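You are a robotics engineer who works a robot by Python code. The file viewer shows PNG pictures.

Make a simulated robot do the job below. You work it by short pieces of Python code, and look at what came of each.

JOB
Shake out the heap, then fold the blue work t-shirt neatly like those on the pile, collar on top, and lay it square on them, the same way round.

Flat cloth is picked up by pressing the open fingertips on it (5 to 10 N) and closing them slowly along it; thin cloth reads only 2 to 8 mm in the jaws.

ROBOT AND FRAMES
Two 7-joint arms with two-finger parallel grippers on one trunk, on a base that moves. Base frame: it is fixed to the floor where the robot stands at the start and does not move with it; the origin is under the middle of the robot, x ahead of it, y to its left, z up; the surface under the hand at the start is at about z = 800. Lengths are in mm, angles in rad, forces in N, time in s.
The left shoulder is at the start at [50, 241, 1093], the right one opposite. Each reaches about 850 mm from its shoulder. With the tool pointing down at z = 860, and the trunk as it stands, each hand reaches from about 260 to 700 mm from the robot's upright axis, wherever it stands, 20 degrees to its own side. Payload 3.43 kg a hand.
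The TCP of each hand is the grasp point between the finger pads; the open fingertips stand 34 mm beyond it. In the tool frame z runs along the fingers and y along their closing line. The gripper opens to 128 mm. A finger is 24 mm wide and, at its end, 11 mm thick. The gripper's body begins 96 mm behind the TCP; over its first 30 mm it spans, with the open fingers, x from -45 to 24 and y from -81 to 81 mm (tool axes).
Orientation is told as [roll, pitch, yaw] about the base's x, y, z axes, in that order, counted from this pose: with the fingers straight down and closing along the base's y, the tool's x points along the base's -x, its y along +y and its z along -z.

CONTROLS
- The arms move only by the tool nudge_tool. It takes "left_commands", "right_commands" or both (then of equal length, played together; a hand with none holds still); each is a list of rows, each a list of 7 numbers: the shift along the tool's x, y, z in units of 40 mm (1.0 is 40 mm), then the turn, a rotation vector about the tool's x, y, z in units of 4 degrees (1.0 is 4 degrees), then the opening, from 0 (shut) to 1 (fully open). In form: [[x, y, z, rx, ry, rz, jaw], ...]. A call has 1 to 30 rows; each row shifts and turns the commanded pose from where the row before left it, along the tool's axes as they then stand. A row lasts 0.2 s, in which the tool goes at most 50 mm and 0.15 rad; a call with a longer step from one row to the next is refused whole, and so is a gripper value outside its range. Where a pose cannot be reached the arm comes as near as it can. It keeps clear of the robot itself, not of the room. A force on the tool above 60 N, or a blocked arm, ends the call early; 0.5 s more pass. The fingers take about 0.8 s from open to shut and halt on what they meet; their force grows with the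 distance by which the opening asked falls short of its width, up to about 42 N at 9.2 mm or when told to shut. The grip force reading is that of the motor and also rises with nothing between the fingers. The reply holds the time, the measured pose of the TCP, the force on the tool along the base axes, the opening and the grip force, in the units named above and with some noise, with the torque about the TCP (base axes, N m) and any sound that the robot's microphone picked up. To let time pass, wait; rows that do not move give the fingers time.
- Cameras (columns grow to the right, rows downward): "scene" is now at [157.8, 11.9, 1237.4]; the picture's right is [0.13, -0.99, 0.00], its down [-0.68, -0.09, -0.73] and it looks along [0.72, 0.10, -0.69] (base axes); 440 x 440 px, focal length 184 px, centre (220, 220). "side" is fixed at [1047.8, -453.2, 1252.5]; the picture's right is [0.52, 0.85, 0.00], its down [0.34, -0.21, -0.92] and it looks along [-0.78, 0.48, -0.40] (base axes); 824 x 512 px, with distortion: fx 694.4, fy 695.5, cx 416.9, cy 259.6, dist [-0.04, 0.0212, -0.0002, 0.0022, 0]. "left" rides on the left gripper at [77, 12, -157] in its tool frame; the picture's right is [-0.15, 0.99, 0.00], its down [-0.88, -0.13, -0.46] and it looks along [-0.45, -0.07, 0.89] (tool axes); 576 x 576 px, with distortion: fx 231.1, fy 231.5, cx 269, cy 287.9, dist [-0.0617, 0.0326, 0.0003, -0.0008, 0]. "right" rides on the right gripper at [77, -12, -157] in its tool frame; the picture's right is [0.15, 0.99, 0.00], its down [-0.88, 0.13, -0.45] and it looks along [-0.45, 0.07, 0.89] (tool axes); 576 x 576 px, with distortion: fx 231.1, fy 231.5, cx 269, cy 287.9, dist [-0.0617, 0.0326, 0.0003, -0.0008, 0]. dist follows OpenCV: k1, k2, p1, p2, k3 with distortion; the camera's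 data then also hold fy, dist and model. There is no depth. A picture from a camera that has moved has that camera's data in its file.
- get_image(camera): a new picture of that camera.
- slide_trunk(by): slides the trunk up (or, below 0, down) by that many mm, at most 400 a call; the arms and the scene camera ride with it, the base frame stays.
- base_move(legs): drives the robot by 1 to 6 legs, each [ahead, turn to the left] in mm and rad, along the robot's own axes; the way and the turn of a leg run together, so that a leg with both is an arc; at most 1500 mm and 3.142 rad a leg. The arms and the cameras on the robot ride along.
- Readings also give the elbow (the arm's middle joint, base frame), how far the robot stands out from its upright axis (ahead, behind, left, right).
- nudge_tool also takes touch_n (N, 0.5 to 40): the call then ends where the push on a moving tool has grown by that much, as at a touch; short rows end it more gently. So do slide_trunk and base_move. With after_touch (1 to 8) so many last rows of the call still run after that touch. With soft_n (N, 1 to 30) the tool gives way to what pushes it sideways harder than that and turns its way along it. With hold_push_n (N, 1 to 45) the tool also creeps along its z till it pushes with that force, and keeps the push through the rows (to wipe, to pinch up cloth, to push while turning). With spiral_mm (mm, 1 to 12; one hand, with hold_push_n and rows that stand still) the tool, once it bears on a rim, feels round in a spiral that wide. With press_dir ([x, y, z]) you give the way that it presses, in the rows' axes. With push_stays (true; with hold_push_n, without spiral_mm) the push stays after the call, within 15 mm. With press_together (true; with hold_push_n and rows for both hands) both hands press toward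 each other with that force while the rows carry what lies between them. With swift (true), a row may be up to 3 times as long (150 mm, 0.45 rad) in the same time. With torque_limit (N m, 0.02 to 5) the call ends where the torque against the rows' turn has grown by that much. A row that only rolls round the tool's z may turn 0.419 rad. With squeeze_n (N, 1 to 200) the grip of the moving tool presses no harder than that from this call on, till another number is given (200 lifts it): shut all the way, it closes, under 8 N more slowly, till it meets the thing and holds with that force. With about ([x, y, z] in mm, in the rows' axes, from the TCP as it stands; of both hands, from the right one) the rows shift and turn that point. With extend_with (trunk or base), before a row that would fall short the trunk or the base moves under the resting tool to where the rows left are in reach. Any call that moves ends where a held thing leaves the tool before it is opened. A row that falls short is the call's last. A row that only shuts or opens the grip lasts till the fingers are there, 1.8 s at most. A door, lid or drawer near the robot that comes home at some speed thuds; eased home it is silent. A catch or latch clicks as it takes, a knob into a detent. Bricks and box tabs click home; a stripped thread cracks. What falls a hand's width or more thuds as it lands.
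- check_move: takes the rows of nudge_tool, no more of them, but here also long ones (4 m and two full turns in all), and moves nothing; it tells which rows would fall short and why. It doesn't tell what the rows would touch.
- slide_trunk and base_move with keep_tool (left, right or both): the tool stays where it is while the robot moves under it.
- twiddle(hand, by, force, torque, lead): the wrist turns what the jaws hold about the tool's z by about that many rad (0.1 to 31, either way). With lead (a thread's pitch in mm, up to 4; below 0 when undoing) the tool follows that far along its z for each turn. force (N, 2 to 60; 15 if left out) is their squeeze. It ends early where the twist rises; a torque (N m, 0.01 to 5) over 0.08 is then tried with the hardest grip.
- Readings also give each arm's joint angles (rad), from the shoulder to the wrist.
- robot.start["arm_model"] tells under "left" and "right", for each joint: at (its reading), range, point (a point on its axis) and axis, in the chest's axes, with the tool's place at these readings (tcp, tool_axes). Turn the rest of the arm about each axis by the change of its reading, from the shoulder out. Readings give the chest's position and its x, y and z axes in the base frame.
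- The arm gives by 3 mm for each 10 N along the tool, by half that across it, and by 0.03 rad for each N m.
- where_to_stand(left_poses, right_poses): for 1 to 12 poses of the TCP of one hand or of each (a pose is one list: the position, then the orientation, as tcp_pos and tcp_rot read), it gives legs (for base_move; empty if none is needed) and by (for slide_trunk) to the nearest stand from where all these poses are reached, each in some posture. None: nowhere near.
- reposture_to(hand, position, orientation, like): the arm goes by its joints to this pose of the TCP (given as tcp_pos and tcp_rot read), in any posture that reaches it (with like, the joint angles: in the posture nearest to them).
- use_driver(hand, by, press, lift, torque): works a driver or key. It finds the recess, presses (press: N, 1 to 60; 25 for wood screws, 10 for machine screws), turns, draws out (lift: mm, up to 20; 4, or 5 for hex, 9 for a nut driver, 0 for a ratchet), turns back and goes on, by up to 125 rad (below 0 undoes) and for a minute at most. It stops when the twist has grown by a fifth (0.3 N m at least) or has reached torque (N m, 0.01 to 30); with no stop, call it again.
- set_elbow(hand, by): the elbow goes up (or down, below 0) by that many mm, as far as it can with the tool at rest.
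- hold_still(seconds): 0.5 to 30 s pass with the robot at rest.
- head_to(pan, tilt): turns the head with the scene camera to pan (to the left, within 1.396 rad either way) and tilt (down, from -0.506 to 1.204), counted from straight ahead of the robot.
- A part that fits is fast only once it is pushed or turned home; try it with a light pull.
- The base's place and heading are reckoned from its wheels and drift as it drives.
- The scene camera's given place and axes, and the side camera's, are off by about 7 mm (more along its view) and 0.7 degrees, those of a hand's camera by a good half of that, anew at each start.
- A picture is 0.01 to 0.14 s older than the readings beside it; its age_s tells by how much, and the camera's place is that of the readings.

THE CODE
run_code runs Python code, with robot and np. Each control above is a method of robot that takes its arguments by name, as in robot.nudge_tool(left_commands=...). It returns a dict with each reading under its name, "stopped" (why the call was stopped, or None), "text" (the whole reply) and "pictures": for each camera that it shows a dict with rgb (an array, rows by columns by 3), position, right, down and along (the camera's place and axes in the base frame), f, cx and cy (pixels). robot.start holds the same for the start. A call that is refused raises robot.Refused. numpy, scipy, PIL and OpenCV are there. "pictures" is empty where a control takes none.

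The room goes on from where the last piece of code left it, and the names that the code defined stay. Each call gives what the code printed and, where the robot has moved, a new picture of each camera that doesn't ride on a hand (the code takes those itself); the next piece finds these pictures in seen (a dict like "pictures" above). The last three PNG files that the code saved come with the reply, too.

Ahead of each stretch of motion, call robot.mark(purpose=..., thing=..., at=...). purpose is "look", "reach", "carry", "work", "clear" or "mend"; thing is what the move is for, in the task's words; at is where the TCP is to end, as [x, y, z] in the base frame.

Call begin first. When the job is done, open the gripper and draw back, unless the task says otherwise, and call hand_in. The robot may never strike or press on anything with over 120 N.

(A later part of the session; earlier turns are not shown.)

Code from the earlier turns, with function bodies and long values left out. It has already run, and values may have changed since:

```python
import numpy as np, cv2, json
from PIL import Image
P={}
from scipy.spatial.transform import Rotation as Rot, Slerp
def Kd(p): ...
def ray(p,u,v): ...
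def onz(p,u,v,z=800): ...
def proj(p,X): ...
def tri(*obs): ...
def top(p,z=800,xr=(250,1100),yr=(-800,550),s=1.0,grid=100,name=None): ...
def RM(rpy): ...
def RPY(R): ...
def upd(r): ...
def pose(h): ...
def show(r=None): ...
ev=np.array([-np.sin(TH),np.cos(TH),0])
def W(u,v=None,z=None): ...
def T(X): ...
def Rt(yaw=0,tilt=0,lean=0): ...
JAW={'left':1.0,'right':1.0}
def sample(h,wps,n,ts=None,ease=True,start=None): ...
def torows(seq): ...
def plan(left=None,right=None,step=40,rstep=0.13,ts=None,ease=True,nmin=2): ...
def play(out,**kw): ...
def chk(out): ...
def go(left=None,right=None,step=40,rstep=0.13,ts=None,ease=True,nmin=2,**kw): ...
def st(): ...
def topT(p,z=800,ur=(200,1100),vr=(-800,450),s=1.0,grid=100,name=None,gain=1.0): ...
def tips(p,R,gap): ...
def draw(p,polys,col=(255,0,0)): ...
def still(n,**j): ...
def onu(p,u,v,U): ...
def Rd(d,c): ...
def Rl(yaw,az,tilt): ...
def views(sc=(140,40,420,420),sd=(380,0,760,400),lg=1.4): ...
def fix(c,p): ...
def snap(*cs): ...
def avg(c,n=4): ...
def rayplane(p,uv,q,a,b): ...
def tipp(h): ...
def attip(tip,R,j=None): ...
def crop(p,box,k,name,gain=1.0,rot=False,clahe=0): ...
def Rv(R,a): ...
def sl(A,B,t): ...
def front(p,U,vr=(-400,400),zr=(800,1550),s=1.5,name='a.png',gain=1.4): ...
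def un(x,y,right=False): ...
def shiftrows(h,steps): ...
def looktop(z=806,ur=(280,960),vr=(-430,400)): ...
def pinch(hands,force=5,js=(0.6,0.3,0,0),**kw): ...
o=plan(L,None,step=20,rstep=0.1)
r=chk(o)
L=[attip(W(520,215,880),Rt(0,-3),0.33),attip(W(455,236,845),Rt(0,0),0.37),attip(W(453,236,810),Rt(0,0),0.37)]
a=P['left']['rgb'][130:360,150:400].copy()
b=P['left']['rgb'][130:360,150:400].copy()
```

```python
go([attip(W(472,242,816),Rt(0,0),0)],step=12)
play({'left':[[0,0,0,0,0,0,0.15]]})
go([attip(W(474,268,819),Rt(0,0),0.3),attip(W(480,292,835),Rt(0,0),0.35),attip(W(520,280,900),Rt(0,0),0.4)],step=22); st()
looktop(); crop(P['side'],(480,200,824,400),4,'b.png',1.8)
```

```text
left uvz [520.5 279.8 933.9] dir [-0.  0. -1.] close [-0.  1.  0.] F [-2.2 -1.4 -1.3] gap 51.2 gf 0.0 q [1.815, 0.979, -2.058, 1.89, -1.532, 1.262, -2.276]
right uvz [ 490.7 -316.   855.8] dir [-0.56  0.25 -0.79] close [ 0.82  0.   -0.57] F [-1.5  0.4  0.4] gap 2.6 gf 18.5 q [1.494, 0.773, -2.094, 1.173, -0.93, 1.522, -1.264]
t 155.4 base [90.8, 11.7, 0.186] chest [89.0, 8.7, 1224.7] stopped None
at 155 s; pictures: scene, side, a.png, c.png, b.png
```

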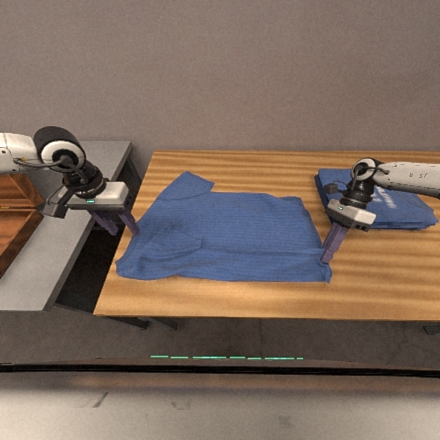

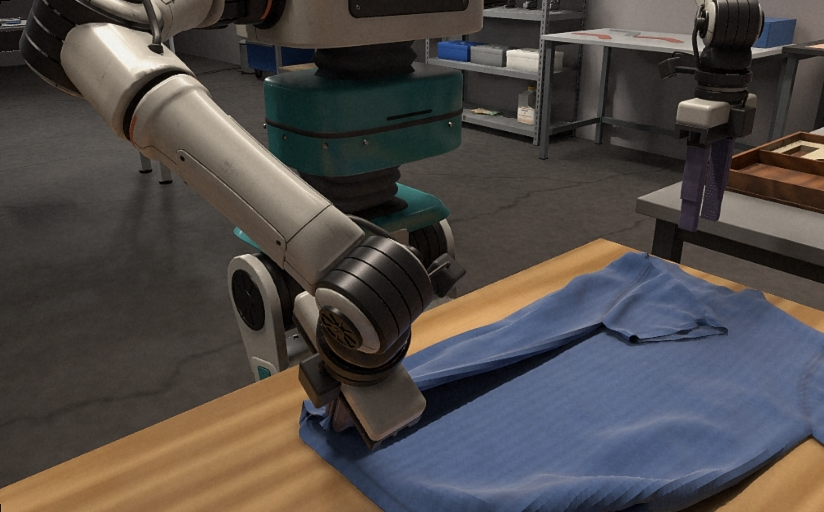

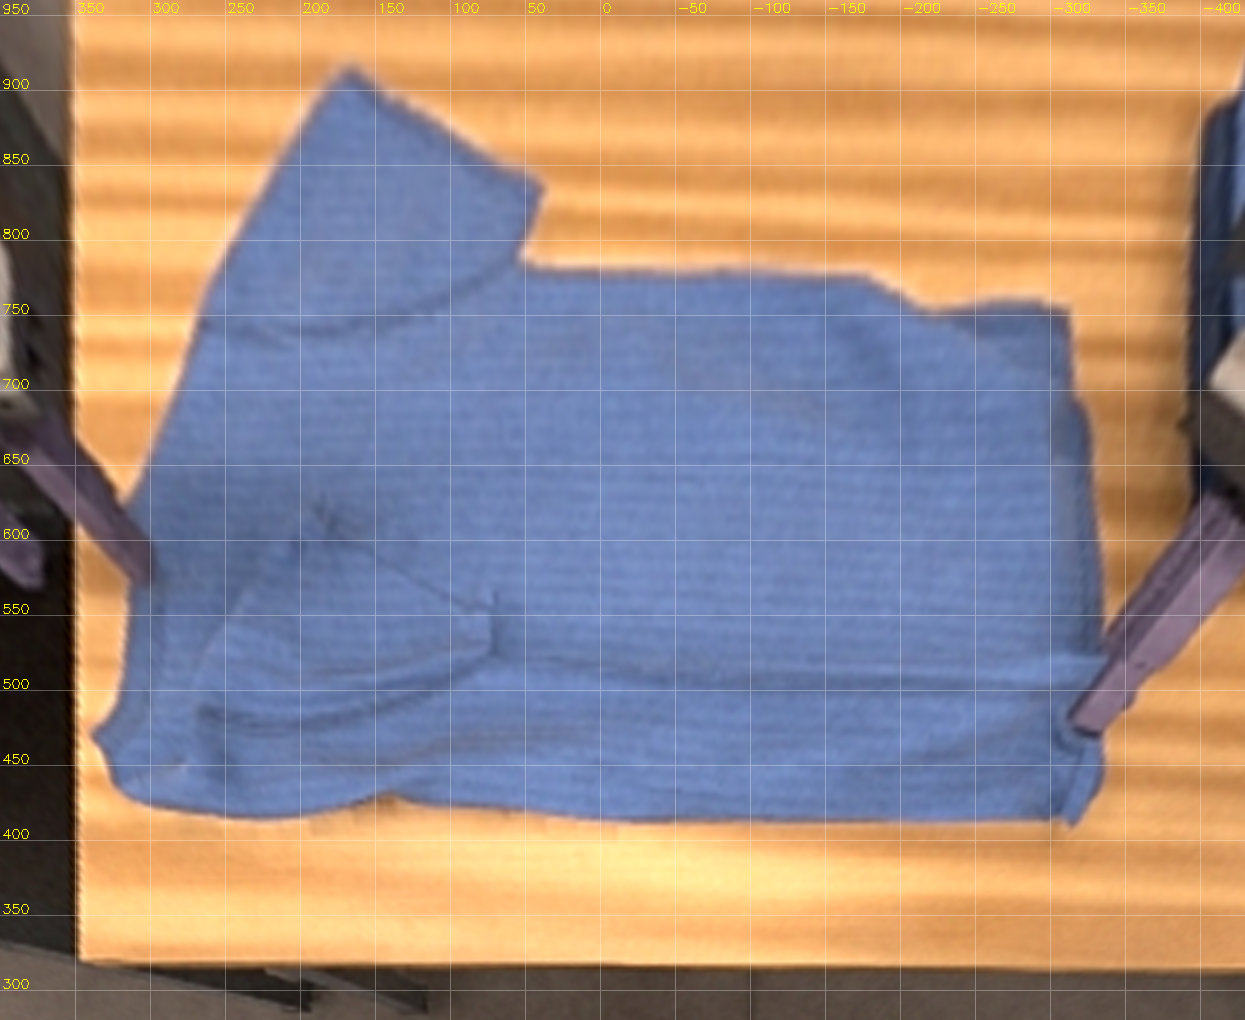

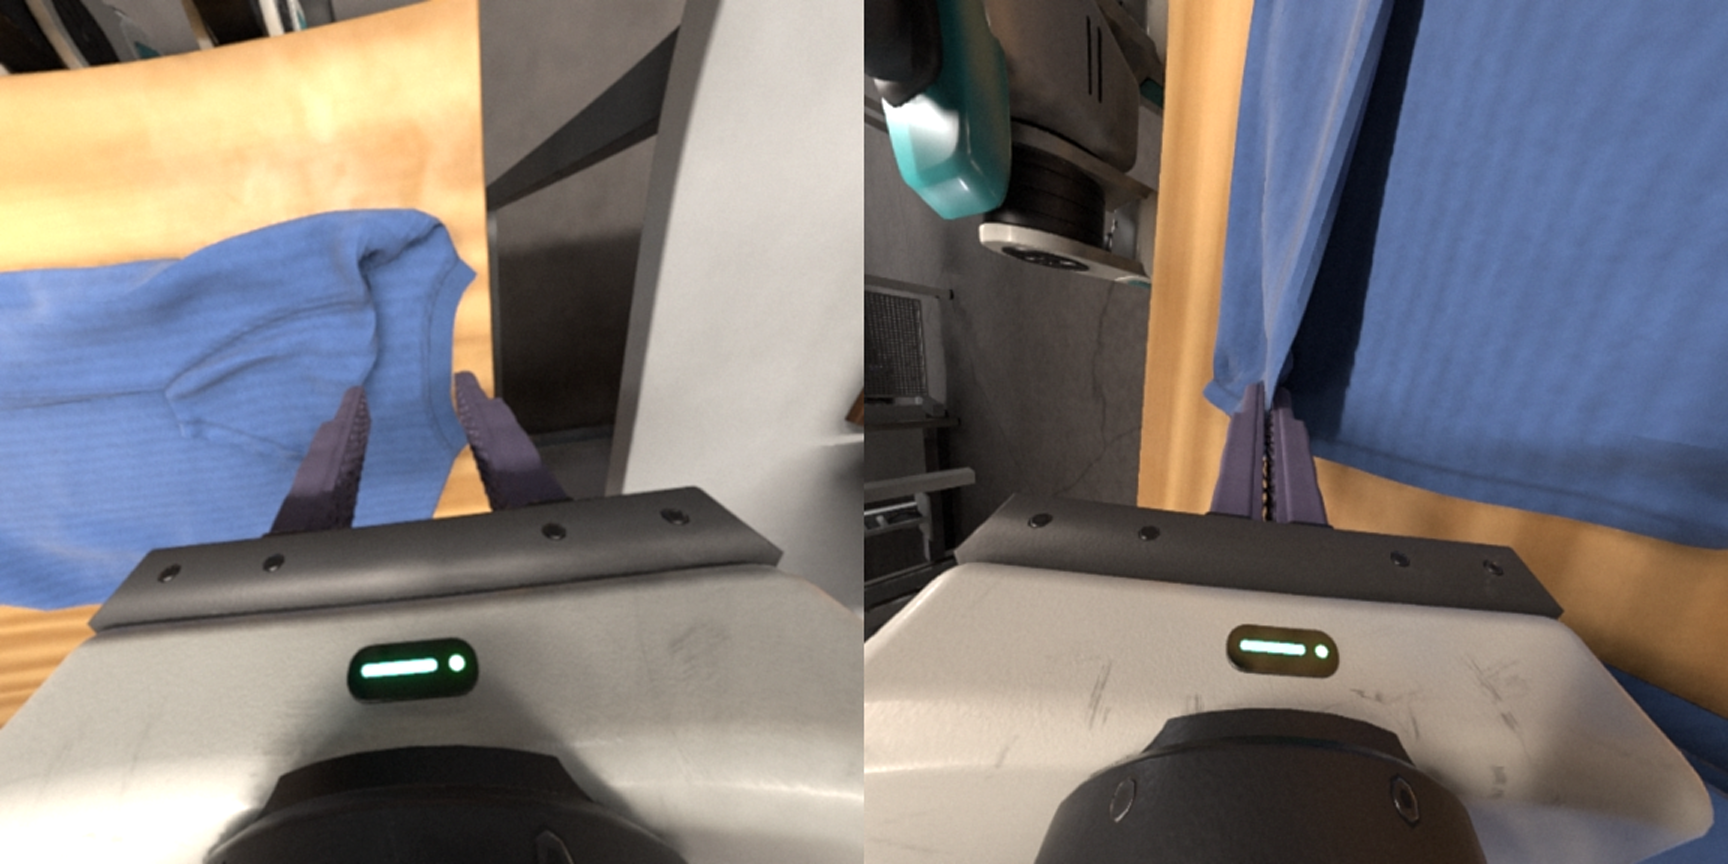

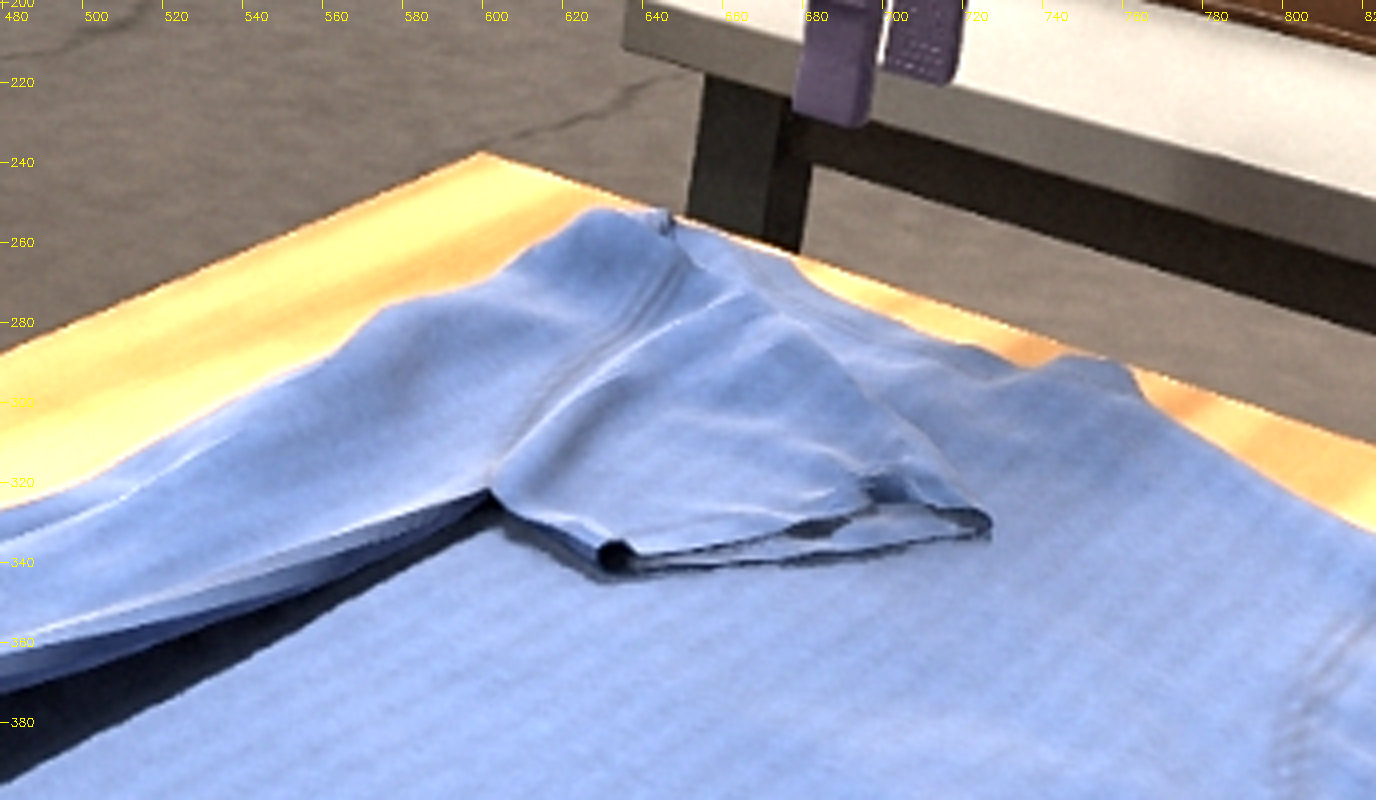

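```python
robot.mark(purpose='reach',thing='far shoulder and far hem corner of the t-shirt',at=W(791,226,836).tolist())
play({'right':[[0,0,0,0,0,0,0.16]]})
p,R=pose('right'); t0=tipp('right')
Rr=[attip(t0-R[:,2]*55,R,0.2),attip(W(620,-310,950),Rl(-45,150,15),0.3),attip(W(731,-294,1015),Rt(0,8),0.38)]
L=[attip(W(570,270,935),Rt(0,3),0.4),attip(W(690,245,985),Rt(0,10),0.4),attip(W(798,226,1015),Rt(0,18),0.38)]
o=plan(L,Rr,ts=[1,2.6,4.2],step=35,rstep=0.145); r=chk(o)
if 'every row' in r['text']:
    play(o); upd(robot.slide_trunk(by=-140)); st(); looktop()
    a=topT(P['left'],z=804,ur=(660,940),vr=(80,340),s=3,grid=20,gain=1.2); b=topT(P['right'],z=804,ur=(600,880),vr=(-400,-140),s=3,grid=20,gain=1.3)
    Image.fromarray(np.hstack([a,b])).save('b.png')
```

```text
20 rows: every row is in reach
left uvz [788.3 227.5 907.2] dir [ 0.3  -0.   -0.95] close [-0.  1. -0.] F [-1.3 -0.7 -0.9] gap 48.2 gf 0.1 q [1.754, 0.339, -1.866, 0.757, -1.396, 1.253, -2.74]
right uvz [ 726.2 -292.5  909.6] dir [ 0.14 -0.   -0.99] close [-0.  1. -0.] F [-0.3  0.2 -0.3] gap 48.8 gf 0.1 q [1.815, 0.546, -1.885, 0.972, -1.347, 1.414, -2.744]
t 163.9 base [90.8, 11.7, 0.186] chest [88.8, 8.7, 1087.1] stopped None
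at 164 s; pictures: scene, side, a.png, c.png, b.png
```

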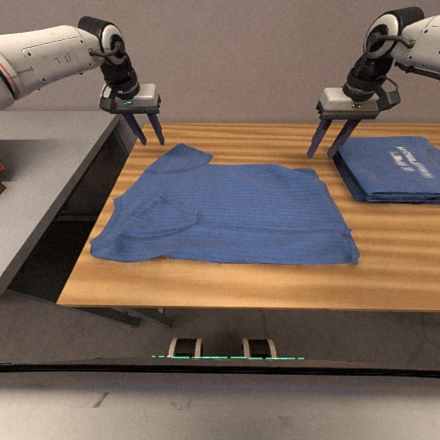

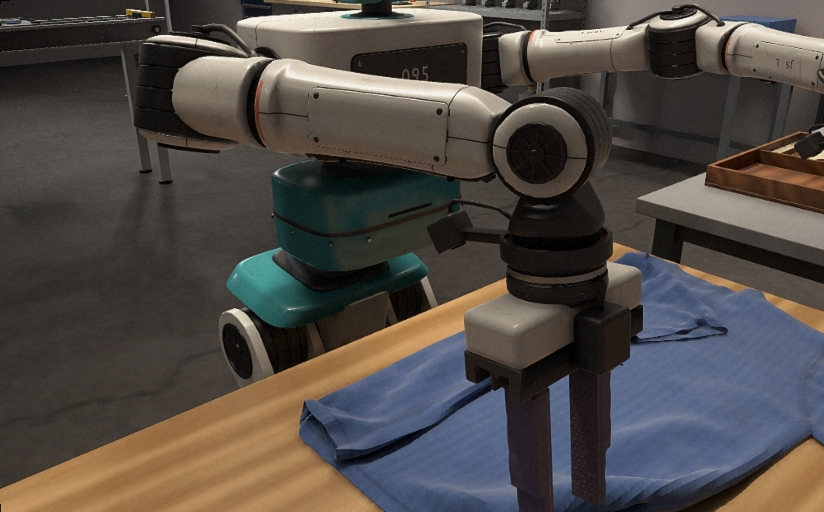

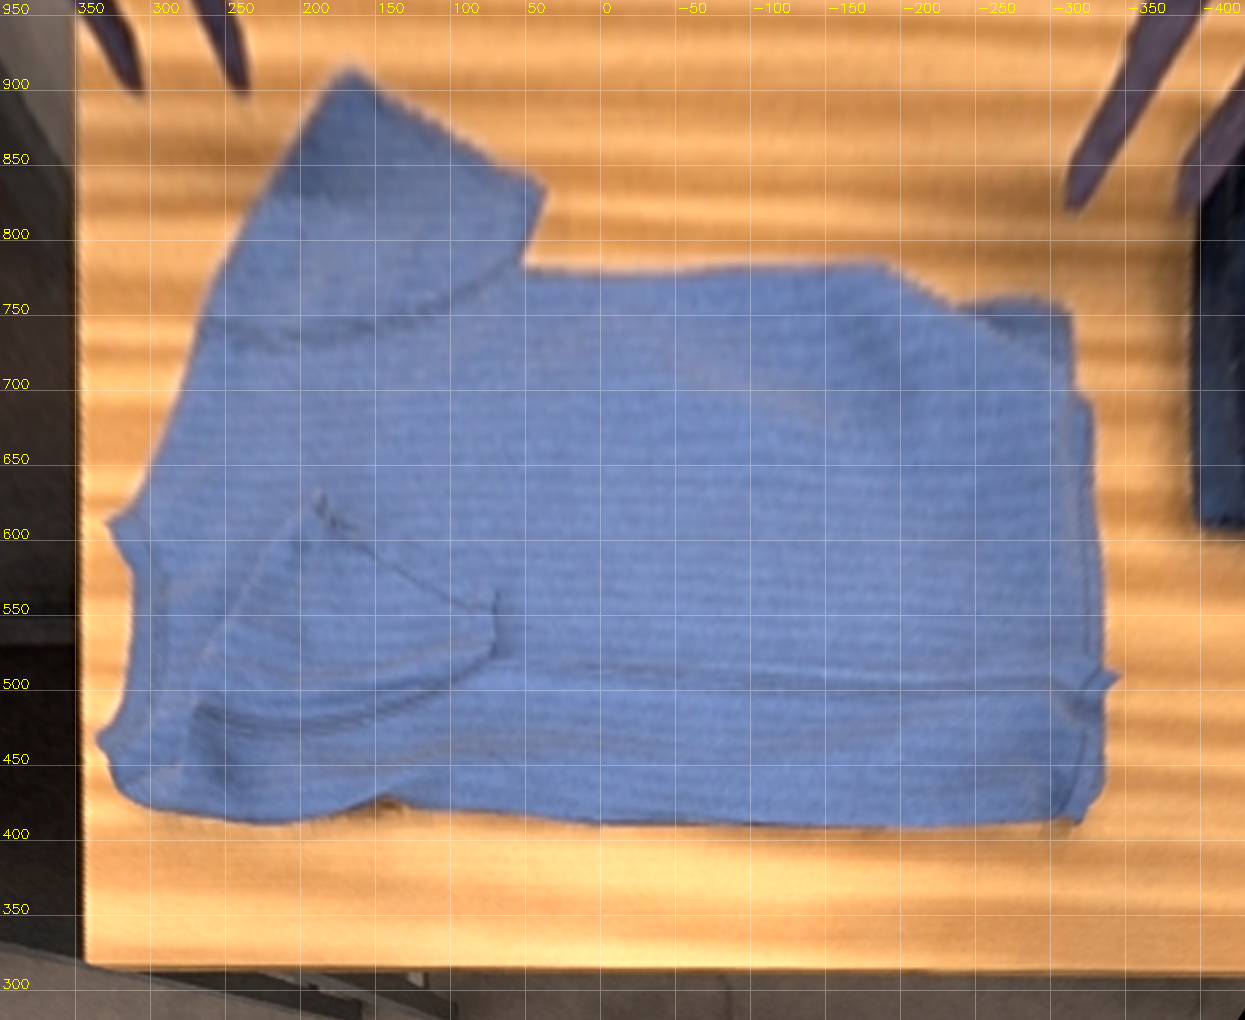

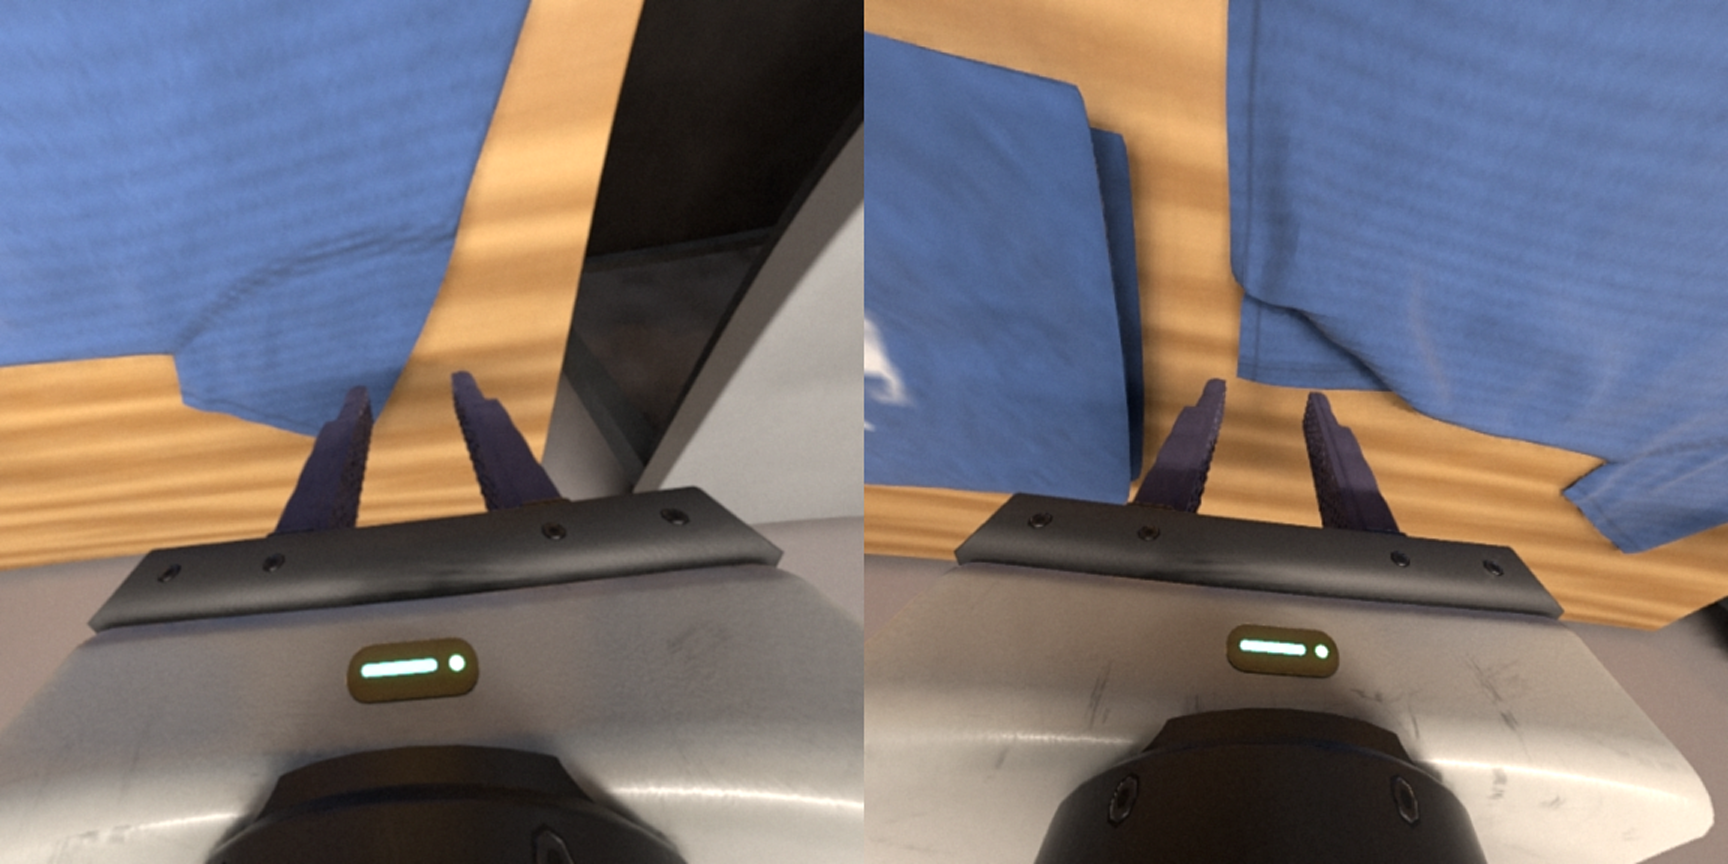

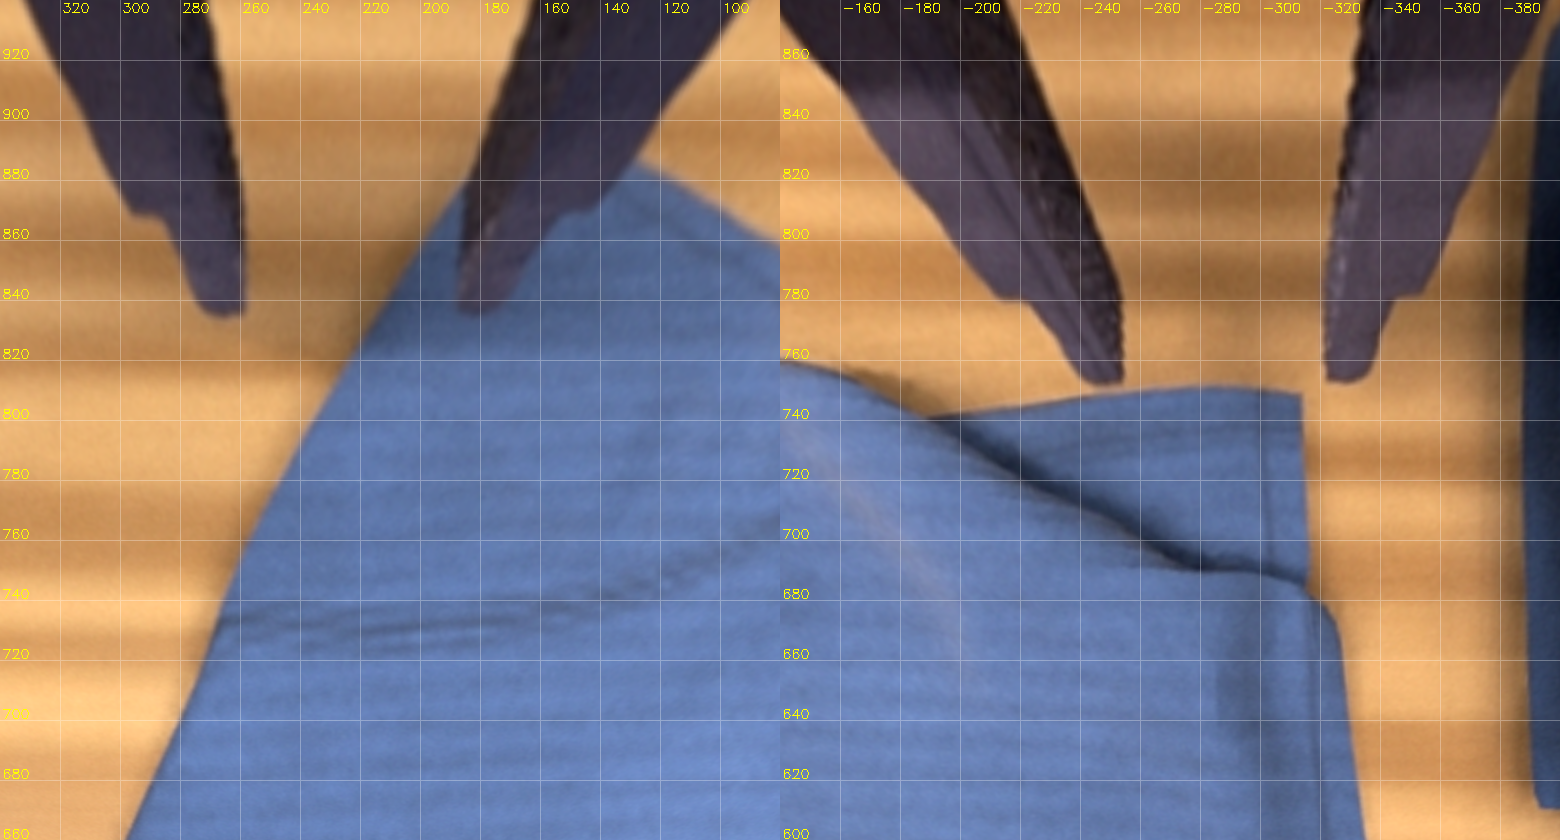

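```python
go([attip(W(797,222,811),Rt(0,18),0.38)],[attip(W(733,-297,809),Rt(0,8),0.38)],step=22); st()
pinch(['left','right'],force=6); st()
snap('left','right')
Image.fromarray(cv2.resize(np.clip(np.hstack([P['left']['rgb'][130:360,150:400],P['right']['rgb'][130:360,150:400]])*1.4,0,255).astype(np.uint8),None,fx=3.4,fy=3.4,interpolation=cv2.INTER_CUBIC)).save('c.png')
```

```text
left uvz [786.2 222.4 842. ] dir [ 0.31  0.   -0.95] close [0. 1. 0.] F [-1.8  1.1 -0.5] gap 48.2 gf 0.0 q [1.658, 0.347, -1.892, 0.806, -1.45, 1.136, -2.683]
right uvz [ 728.5 -297.2  841.2] dir [ 0.14 -0.   -0.99] close [ 0.01  1.   -0.  ] F [-0.3 -0.9  1.3] gap 48.8 gf 0.1 q [1.7, 0.56, -1.899, 0.986, -1.393, 1.286, -2.724]
t 165.4 base [90.8, 11.7, 0.186] chest [88.9, 8.7, 1087.1] stopped None
left uvz [788.8 221.6 838. ] dir [ 0.32 -0.   -0.95] close [-0.01  1.   -0.  ] F [-3.1 -0.3  5.2] gap 3.0 gf 42.0 q [1.644, 0.339, -1.888, 0.787, -1.452, 1.124, -2.684]
right uvz [ 729.3 -296.1  837.7] dir [ 0.14  0.01 -0.99] close [0.   1.   0.01] F [-0.5  1.3  5.9] gap 5.0 gf 7.9 q [1.688, 0.555, -1.894, 0.974, -1.389, 1.279, -2.735]
t 172.3 base [90.8, 11.7, 0.186] chest [87.9, 8.5, 1087.1] stopped None
at 172 s; pictures: scene, side, c.png
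```

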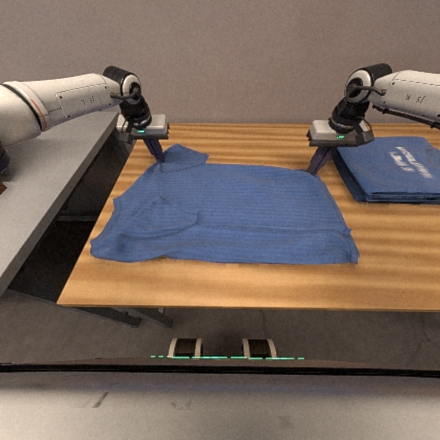

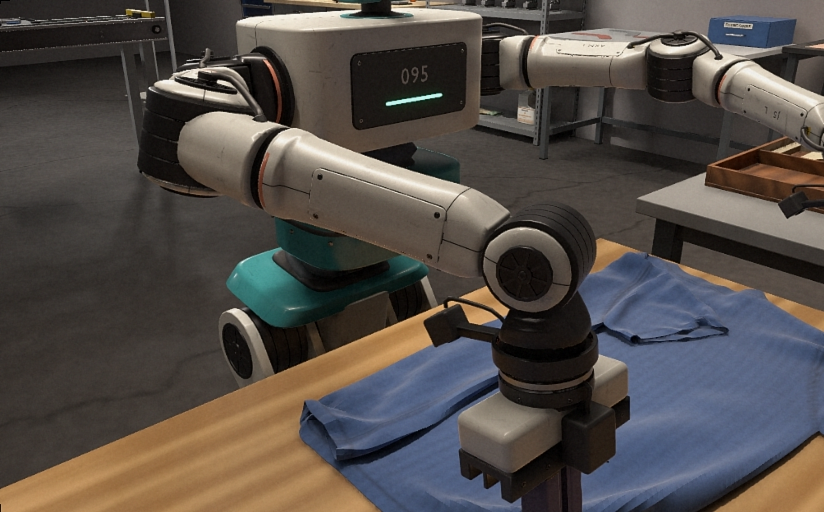

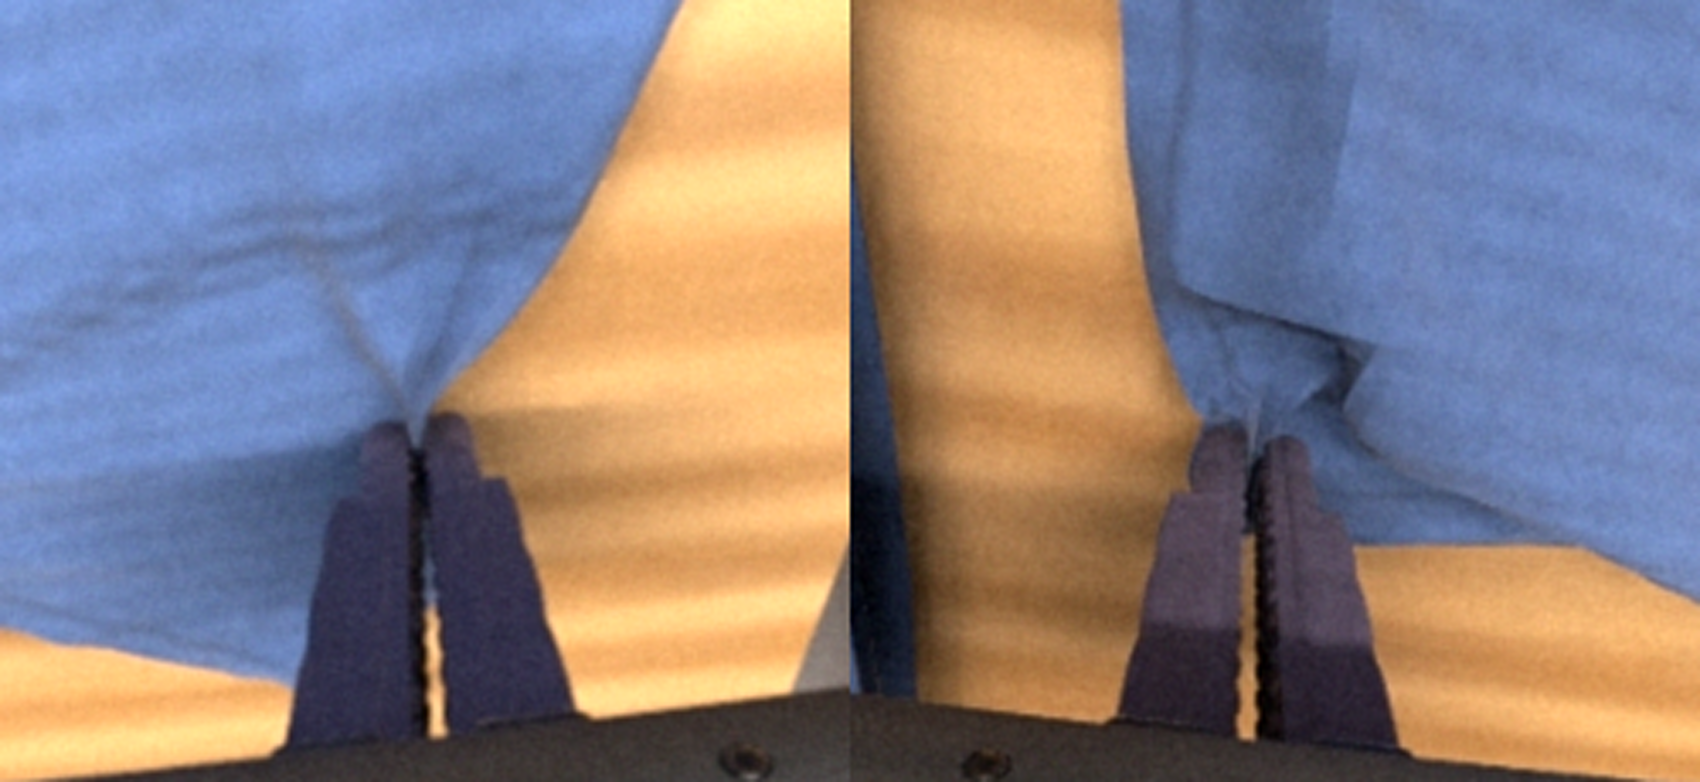

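```python
robot.mark(purpose='work',thing='fold the far side of the t-shirt in',at=W(590,-305,860).tolist())
go([attip(W(800,226,816),Rt(0,19),0)],[attip(W(745,-302,815),Rt(0,10),0),attip(W(780,-308,818),Rt(0,16),0)],step=14,nmin=4) if False else None
o=plan([attip(W(800,224,812),Rt(0,19),0),attip(W(801,227,817),Rt(0,20),0)],[attip(W(745,-302,815),Rt(0,10),0),attip(W(780,-308,818),Rt(0,16),0)],ts=[1,3],step=15); r=chk(o)
if 'every row' in r['text']:
    play(o); st(); looktop()
```

```text
5 rows: every row is in reach
left uvz [790.4 227.3 844.1] dir [ 0.34  0.   -0.94] close [0.01 1.   0.  ] F [-2.9 -1.9 -0.7] gap 3.0 gf 42.2 q [1.66, 0.367, -1.892, 0.827, -1.468, 1.11, -2.681]
right uvz [ 770.8 -309.3  847.3] dir [ 0.27 -0.   -0.96] close [-0.  1. -0.] F [-0.9  1.1 -0.8] gap 4.3 gf 6.2 q [1.676, 0.531, -1.874, 0.88, -1.438, 1.178, -2.794]
t 173.7 base [90.8, 11.7, 0.186] chest [88.9, 8.6, 1087.1] stopped None
at 174 s; pictures: scene, side, a.png, c.png
```

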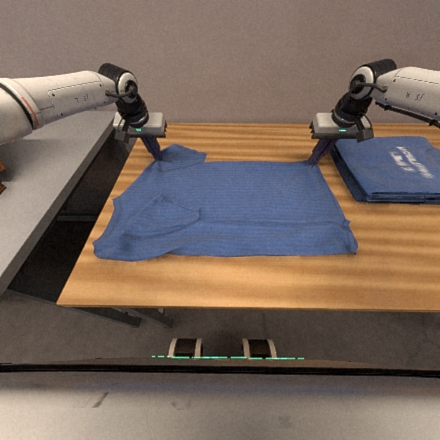

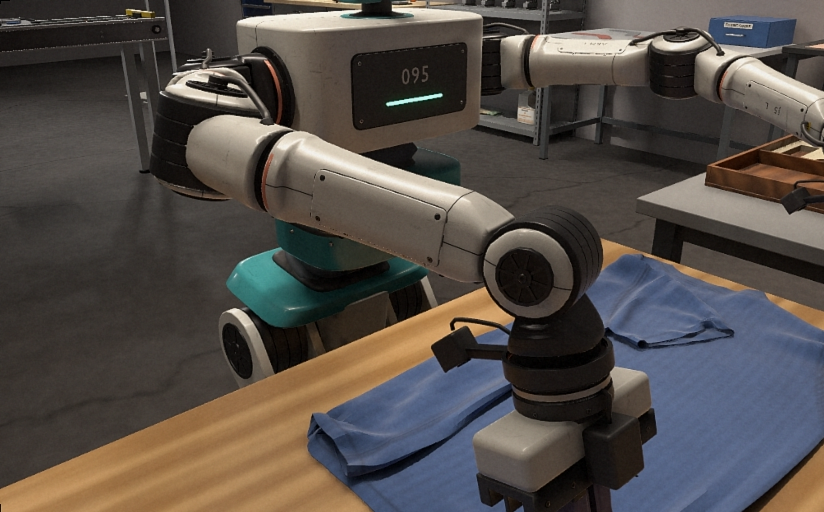

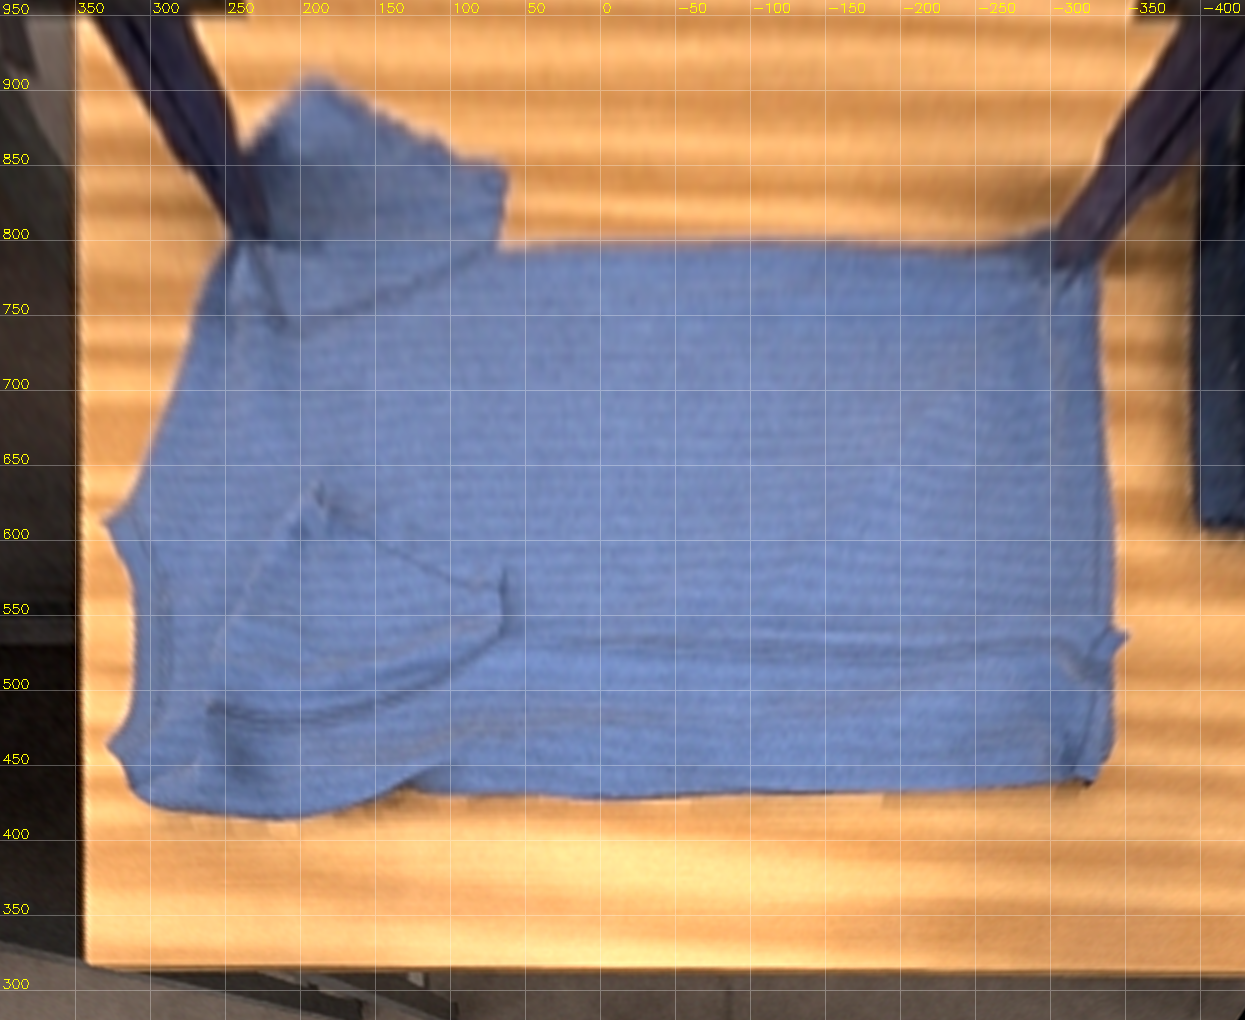

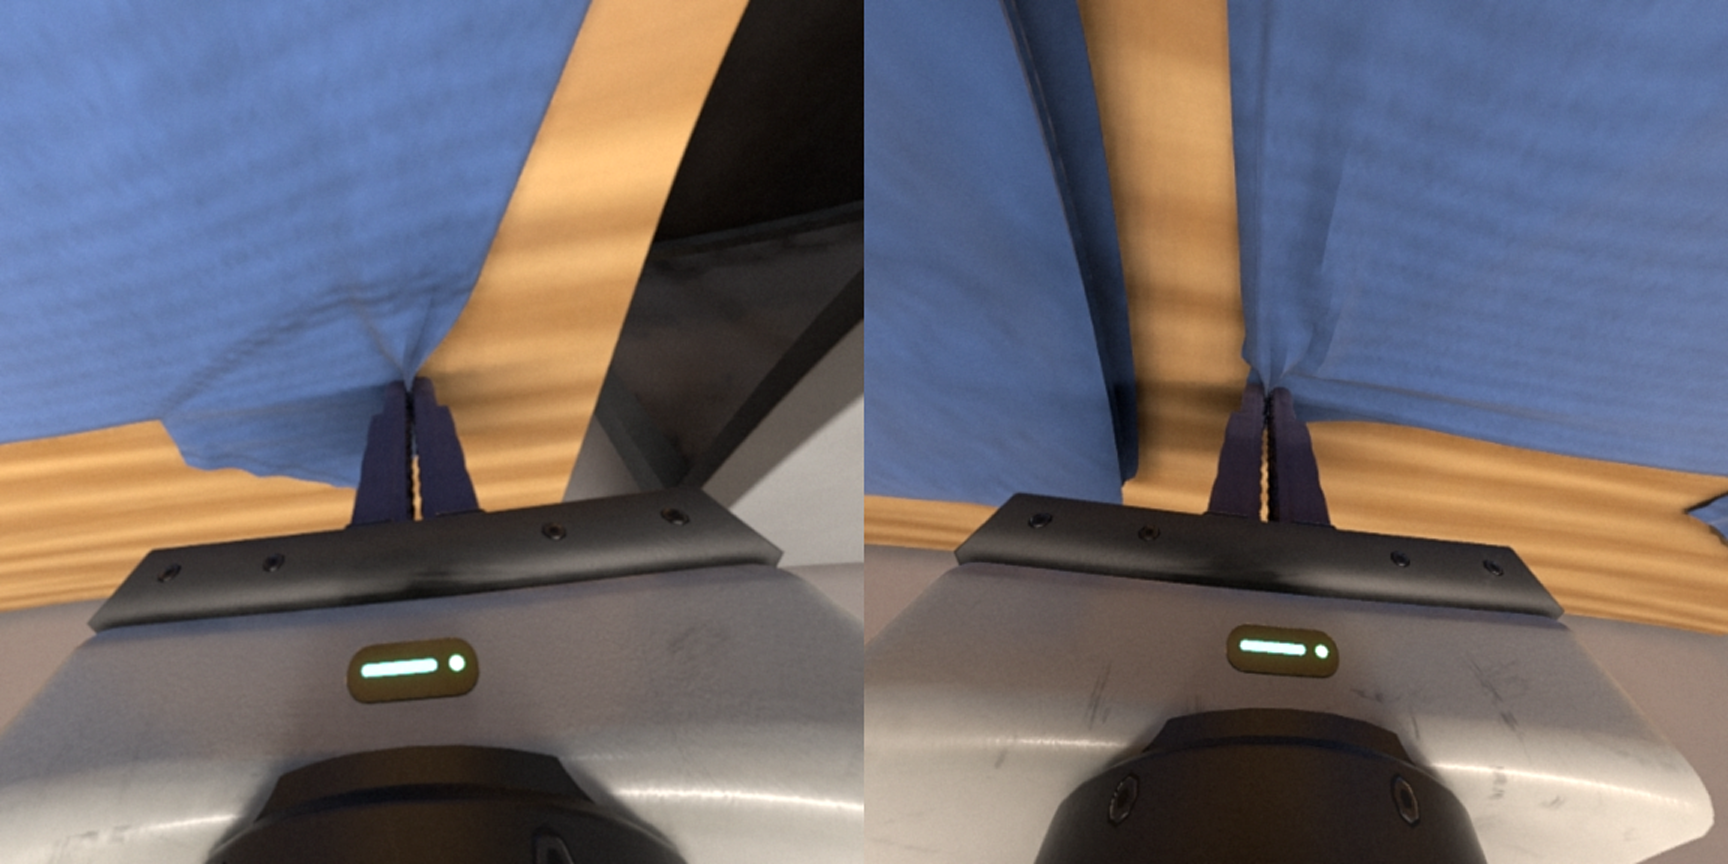

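```python
def seqrows(p,R,wps,**kw):
    pass
def plan_from(starts,jaws,left=None,right=None,step=40,rstep=0.13,ts=None,ease=True,nmin=2):
    global JAW
    old=dict(JAW); JAW.update(jaws)
    try:
        for n in range(nmin,200):
            out={}
            for h,w in(('left',left),('right',right)):
                if w: out[h]=torows(sample(h,w,n,ts,ease,start=starts[h]))
            if all(np.linalg.norm(r[:3])*40<=step and np.radians(np.linalg.norm(r[3:6])*4)<=rstep for v in out.values() for r in v): return out
    finally: JAW.update(old)
def keyrows(h,wps):
    p,R=pose(h); return torows([(p,R,JAW[h])]+[(w[0],w[1],w[2] if w[2] is not None else 0) for w in wps])
def chkw(left=None,right=None):
    o={h:keyrows(h,w) for h,w in(('left',left),('right',right)) if w}
    r=robot.check_move(**{h+'_commands':v for h,v in o.items()}); print(r['text'][:900]); return 'every row' in r['text']
def farfold(uL,vL_,uR,vR_,fL=686,fR=705):
    L=[];Rr=[]
    dL,dR=uL-fL,uR-fR
    for k,(yw,azl,tl,azr,tr) in zip((1,2,3,4),((145,-35,36,35,30),(105,-55,46,50,40),(65,-62,46,55,42),(28,-62,44,55,42))):
        a=np.pi*k/4; s=k/4
        L.append(attip(W(fL+6+(dL-6)*np.cos(a),vL_-10*s+2,806+(dL-18)*np.sin(a)+26*s),Rl(yw,azl,tl),0))
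        Rr.append(attip(W(fR+6+(dR-6)*np.cos(a),vR_-5*s-2,806+(dR-14)*np.sin(a)+22*s),Rl(-yw,azr,tr),0))
    return L,Rr
preL=[attip(W(815,222,850),Rl(60,0,24),0.38),attip(W(825,218,850),Rl(120,0,26),0.38),attip(W(830,213,845),Rl(180,0,27),0.38),attip(W(830,213,803),Rl(180,0,27),0.38)]
preR=[attip(W(780,-308,850),Rl(-60,0,18),0.38),attip(W(780,-308,850),Rl(-120,0,18),0.38),attip(W(780,-308,845),Rl(-180,0,18),0.38),attip(W(780,-308,803),Rl(-180,0,18),0.38)]
L,Rr=farfold(830,213,780,-308)
chkw(preL+L,preR+Rr)
```

```text
every row is in reach
at 174 s; pictures: scene, side
```

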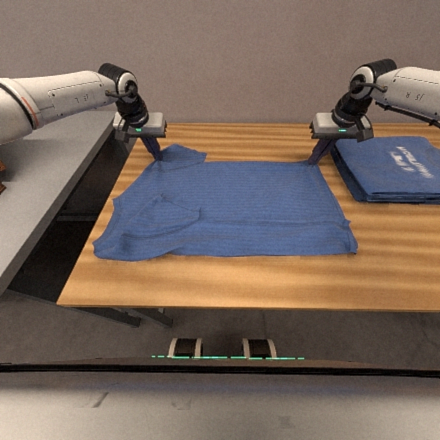

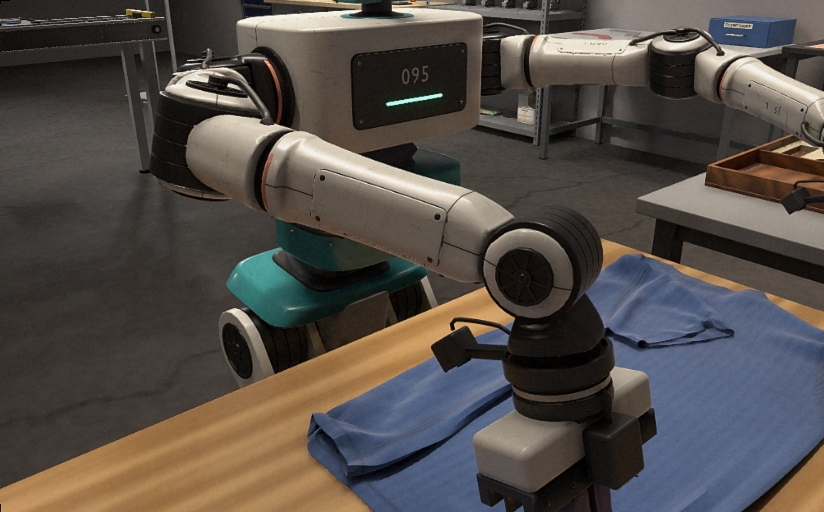

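```python
robot.mark(purpose='reach',thing='far sleeve and far hem corner, wrists set to turn over',at=W(815,213,833).tolist())
play({'left':[[0,0,0,0,0,0,0.34]],'right':[[0,0,0,0,0,0,0.34]]})
go([attip(W(815,220,862),Rl(0,0,27),0.38)],[attip(W(775,-306,858),Rl(0,0,18),0.38)],step=25)
sg=1 if (pose('left')[1]@Rot.from_rotvec([0,0,0.1]).as_matrix()@np.array([1,0,0]))@ev<0 else -1
print(sg)
prof=np.array([2.5,4.5,5.5,5.75,5.75,5.75,5.75,5.5,4.0]); prof*=45/prof.sum()
play({'left':[[0,0,0,0,0,float(sg*a),0.38] for a in prof],'right':[[0,0,0,0,0,float(-sg*a),0.38] for a in prof]}); st(); looktop()
a=topT(P['left'],z=804,ur=(660,940),vr=(60,320),s=3,grid=20,gain=1.2); b=topT(P['right'],z=804,ur=(620,900),vr=(-400,-140),s=3,grid=20,gain=1.3)
Image.fromarray(np.hstack([a,b])).save('b.png')
```

```text
-1
left uvz [799.3 220.3 892.5] dir [ 0.46 -0.   -0.89] close [-0.01 -1.    0.  ] F [-1.7 -0.4  0.7] gap 49.2 gf 0.1 q [1.765, 0.436, -1.925, 1.005, -1.536, 1.03, 0.595]
right uvz [ 764.6 -305.   890.1] dir [ 0.31  0.   -0.95] close [-0. -1. -0.] F [ 0.8 -0.6 -0.6] gap 48.5 gf 0.1 q [1.803, 0.574, -1.958, 1.0, -1.388, 1.171, 0.414]
t 178.0 base [90.8, 11.7, 0.186] chest [88.9, 8.8, 1086.4] stopped None
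at 178 s; pictures: scene, side, a.png, c.png, b.png
```

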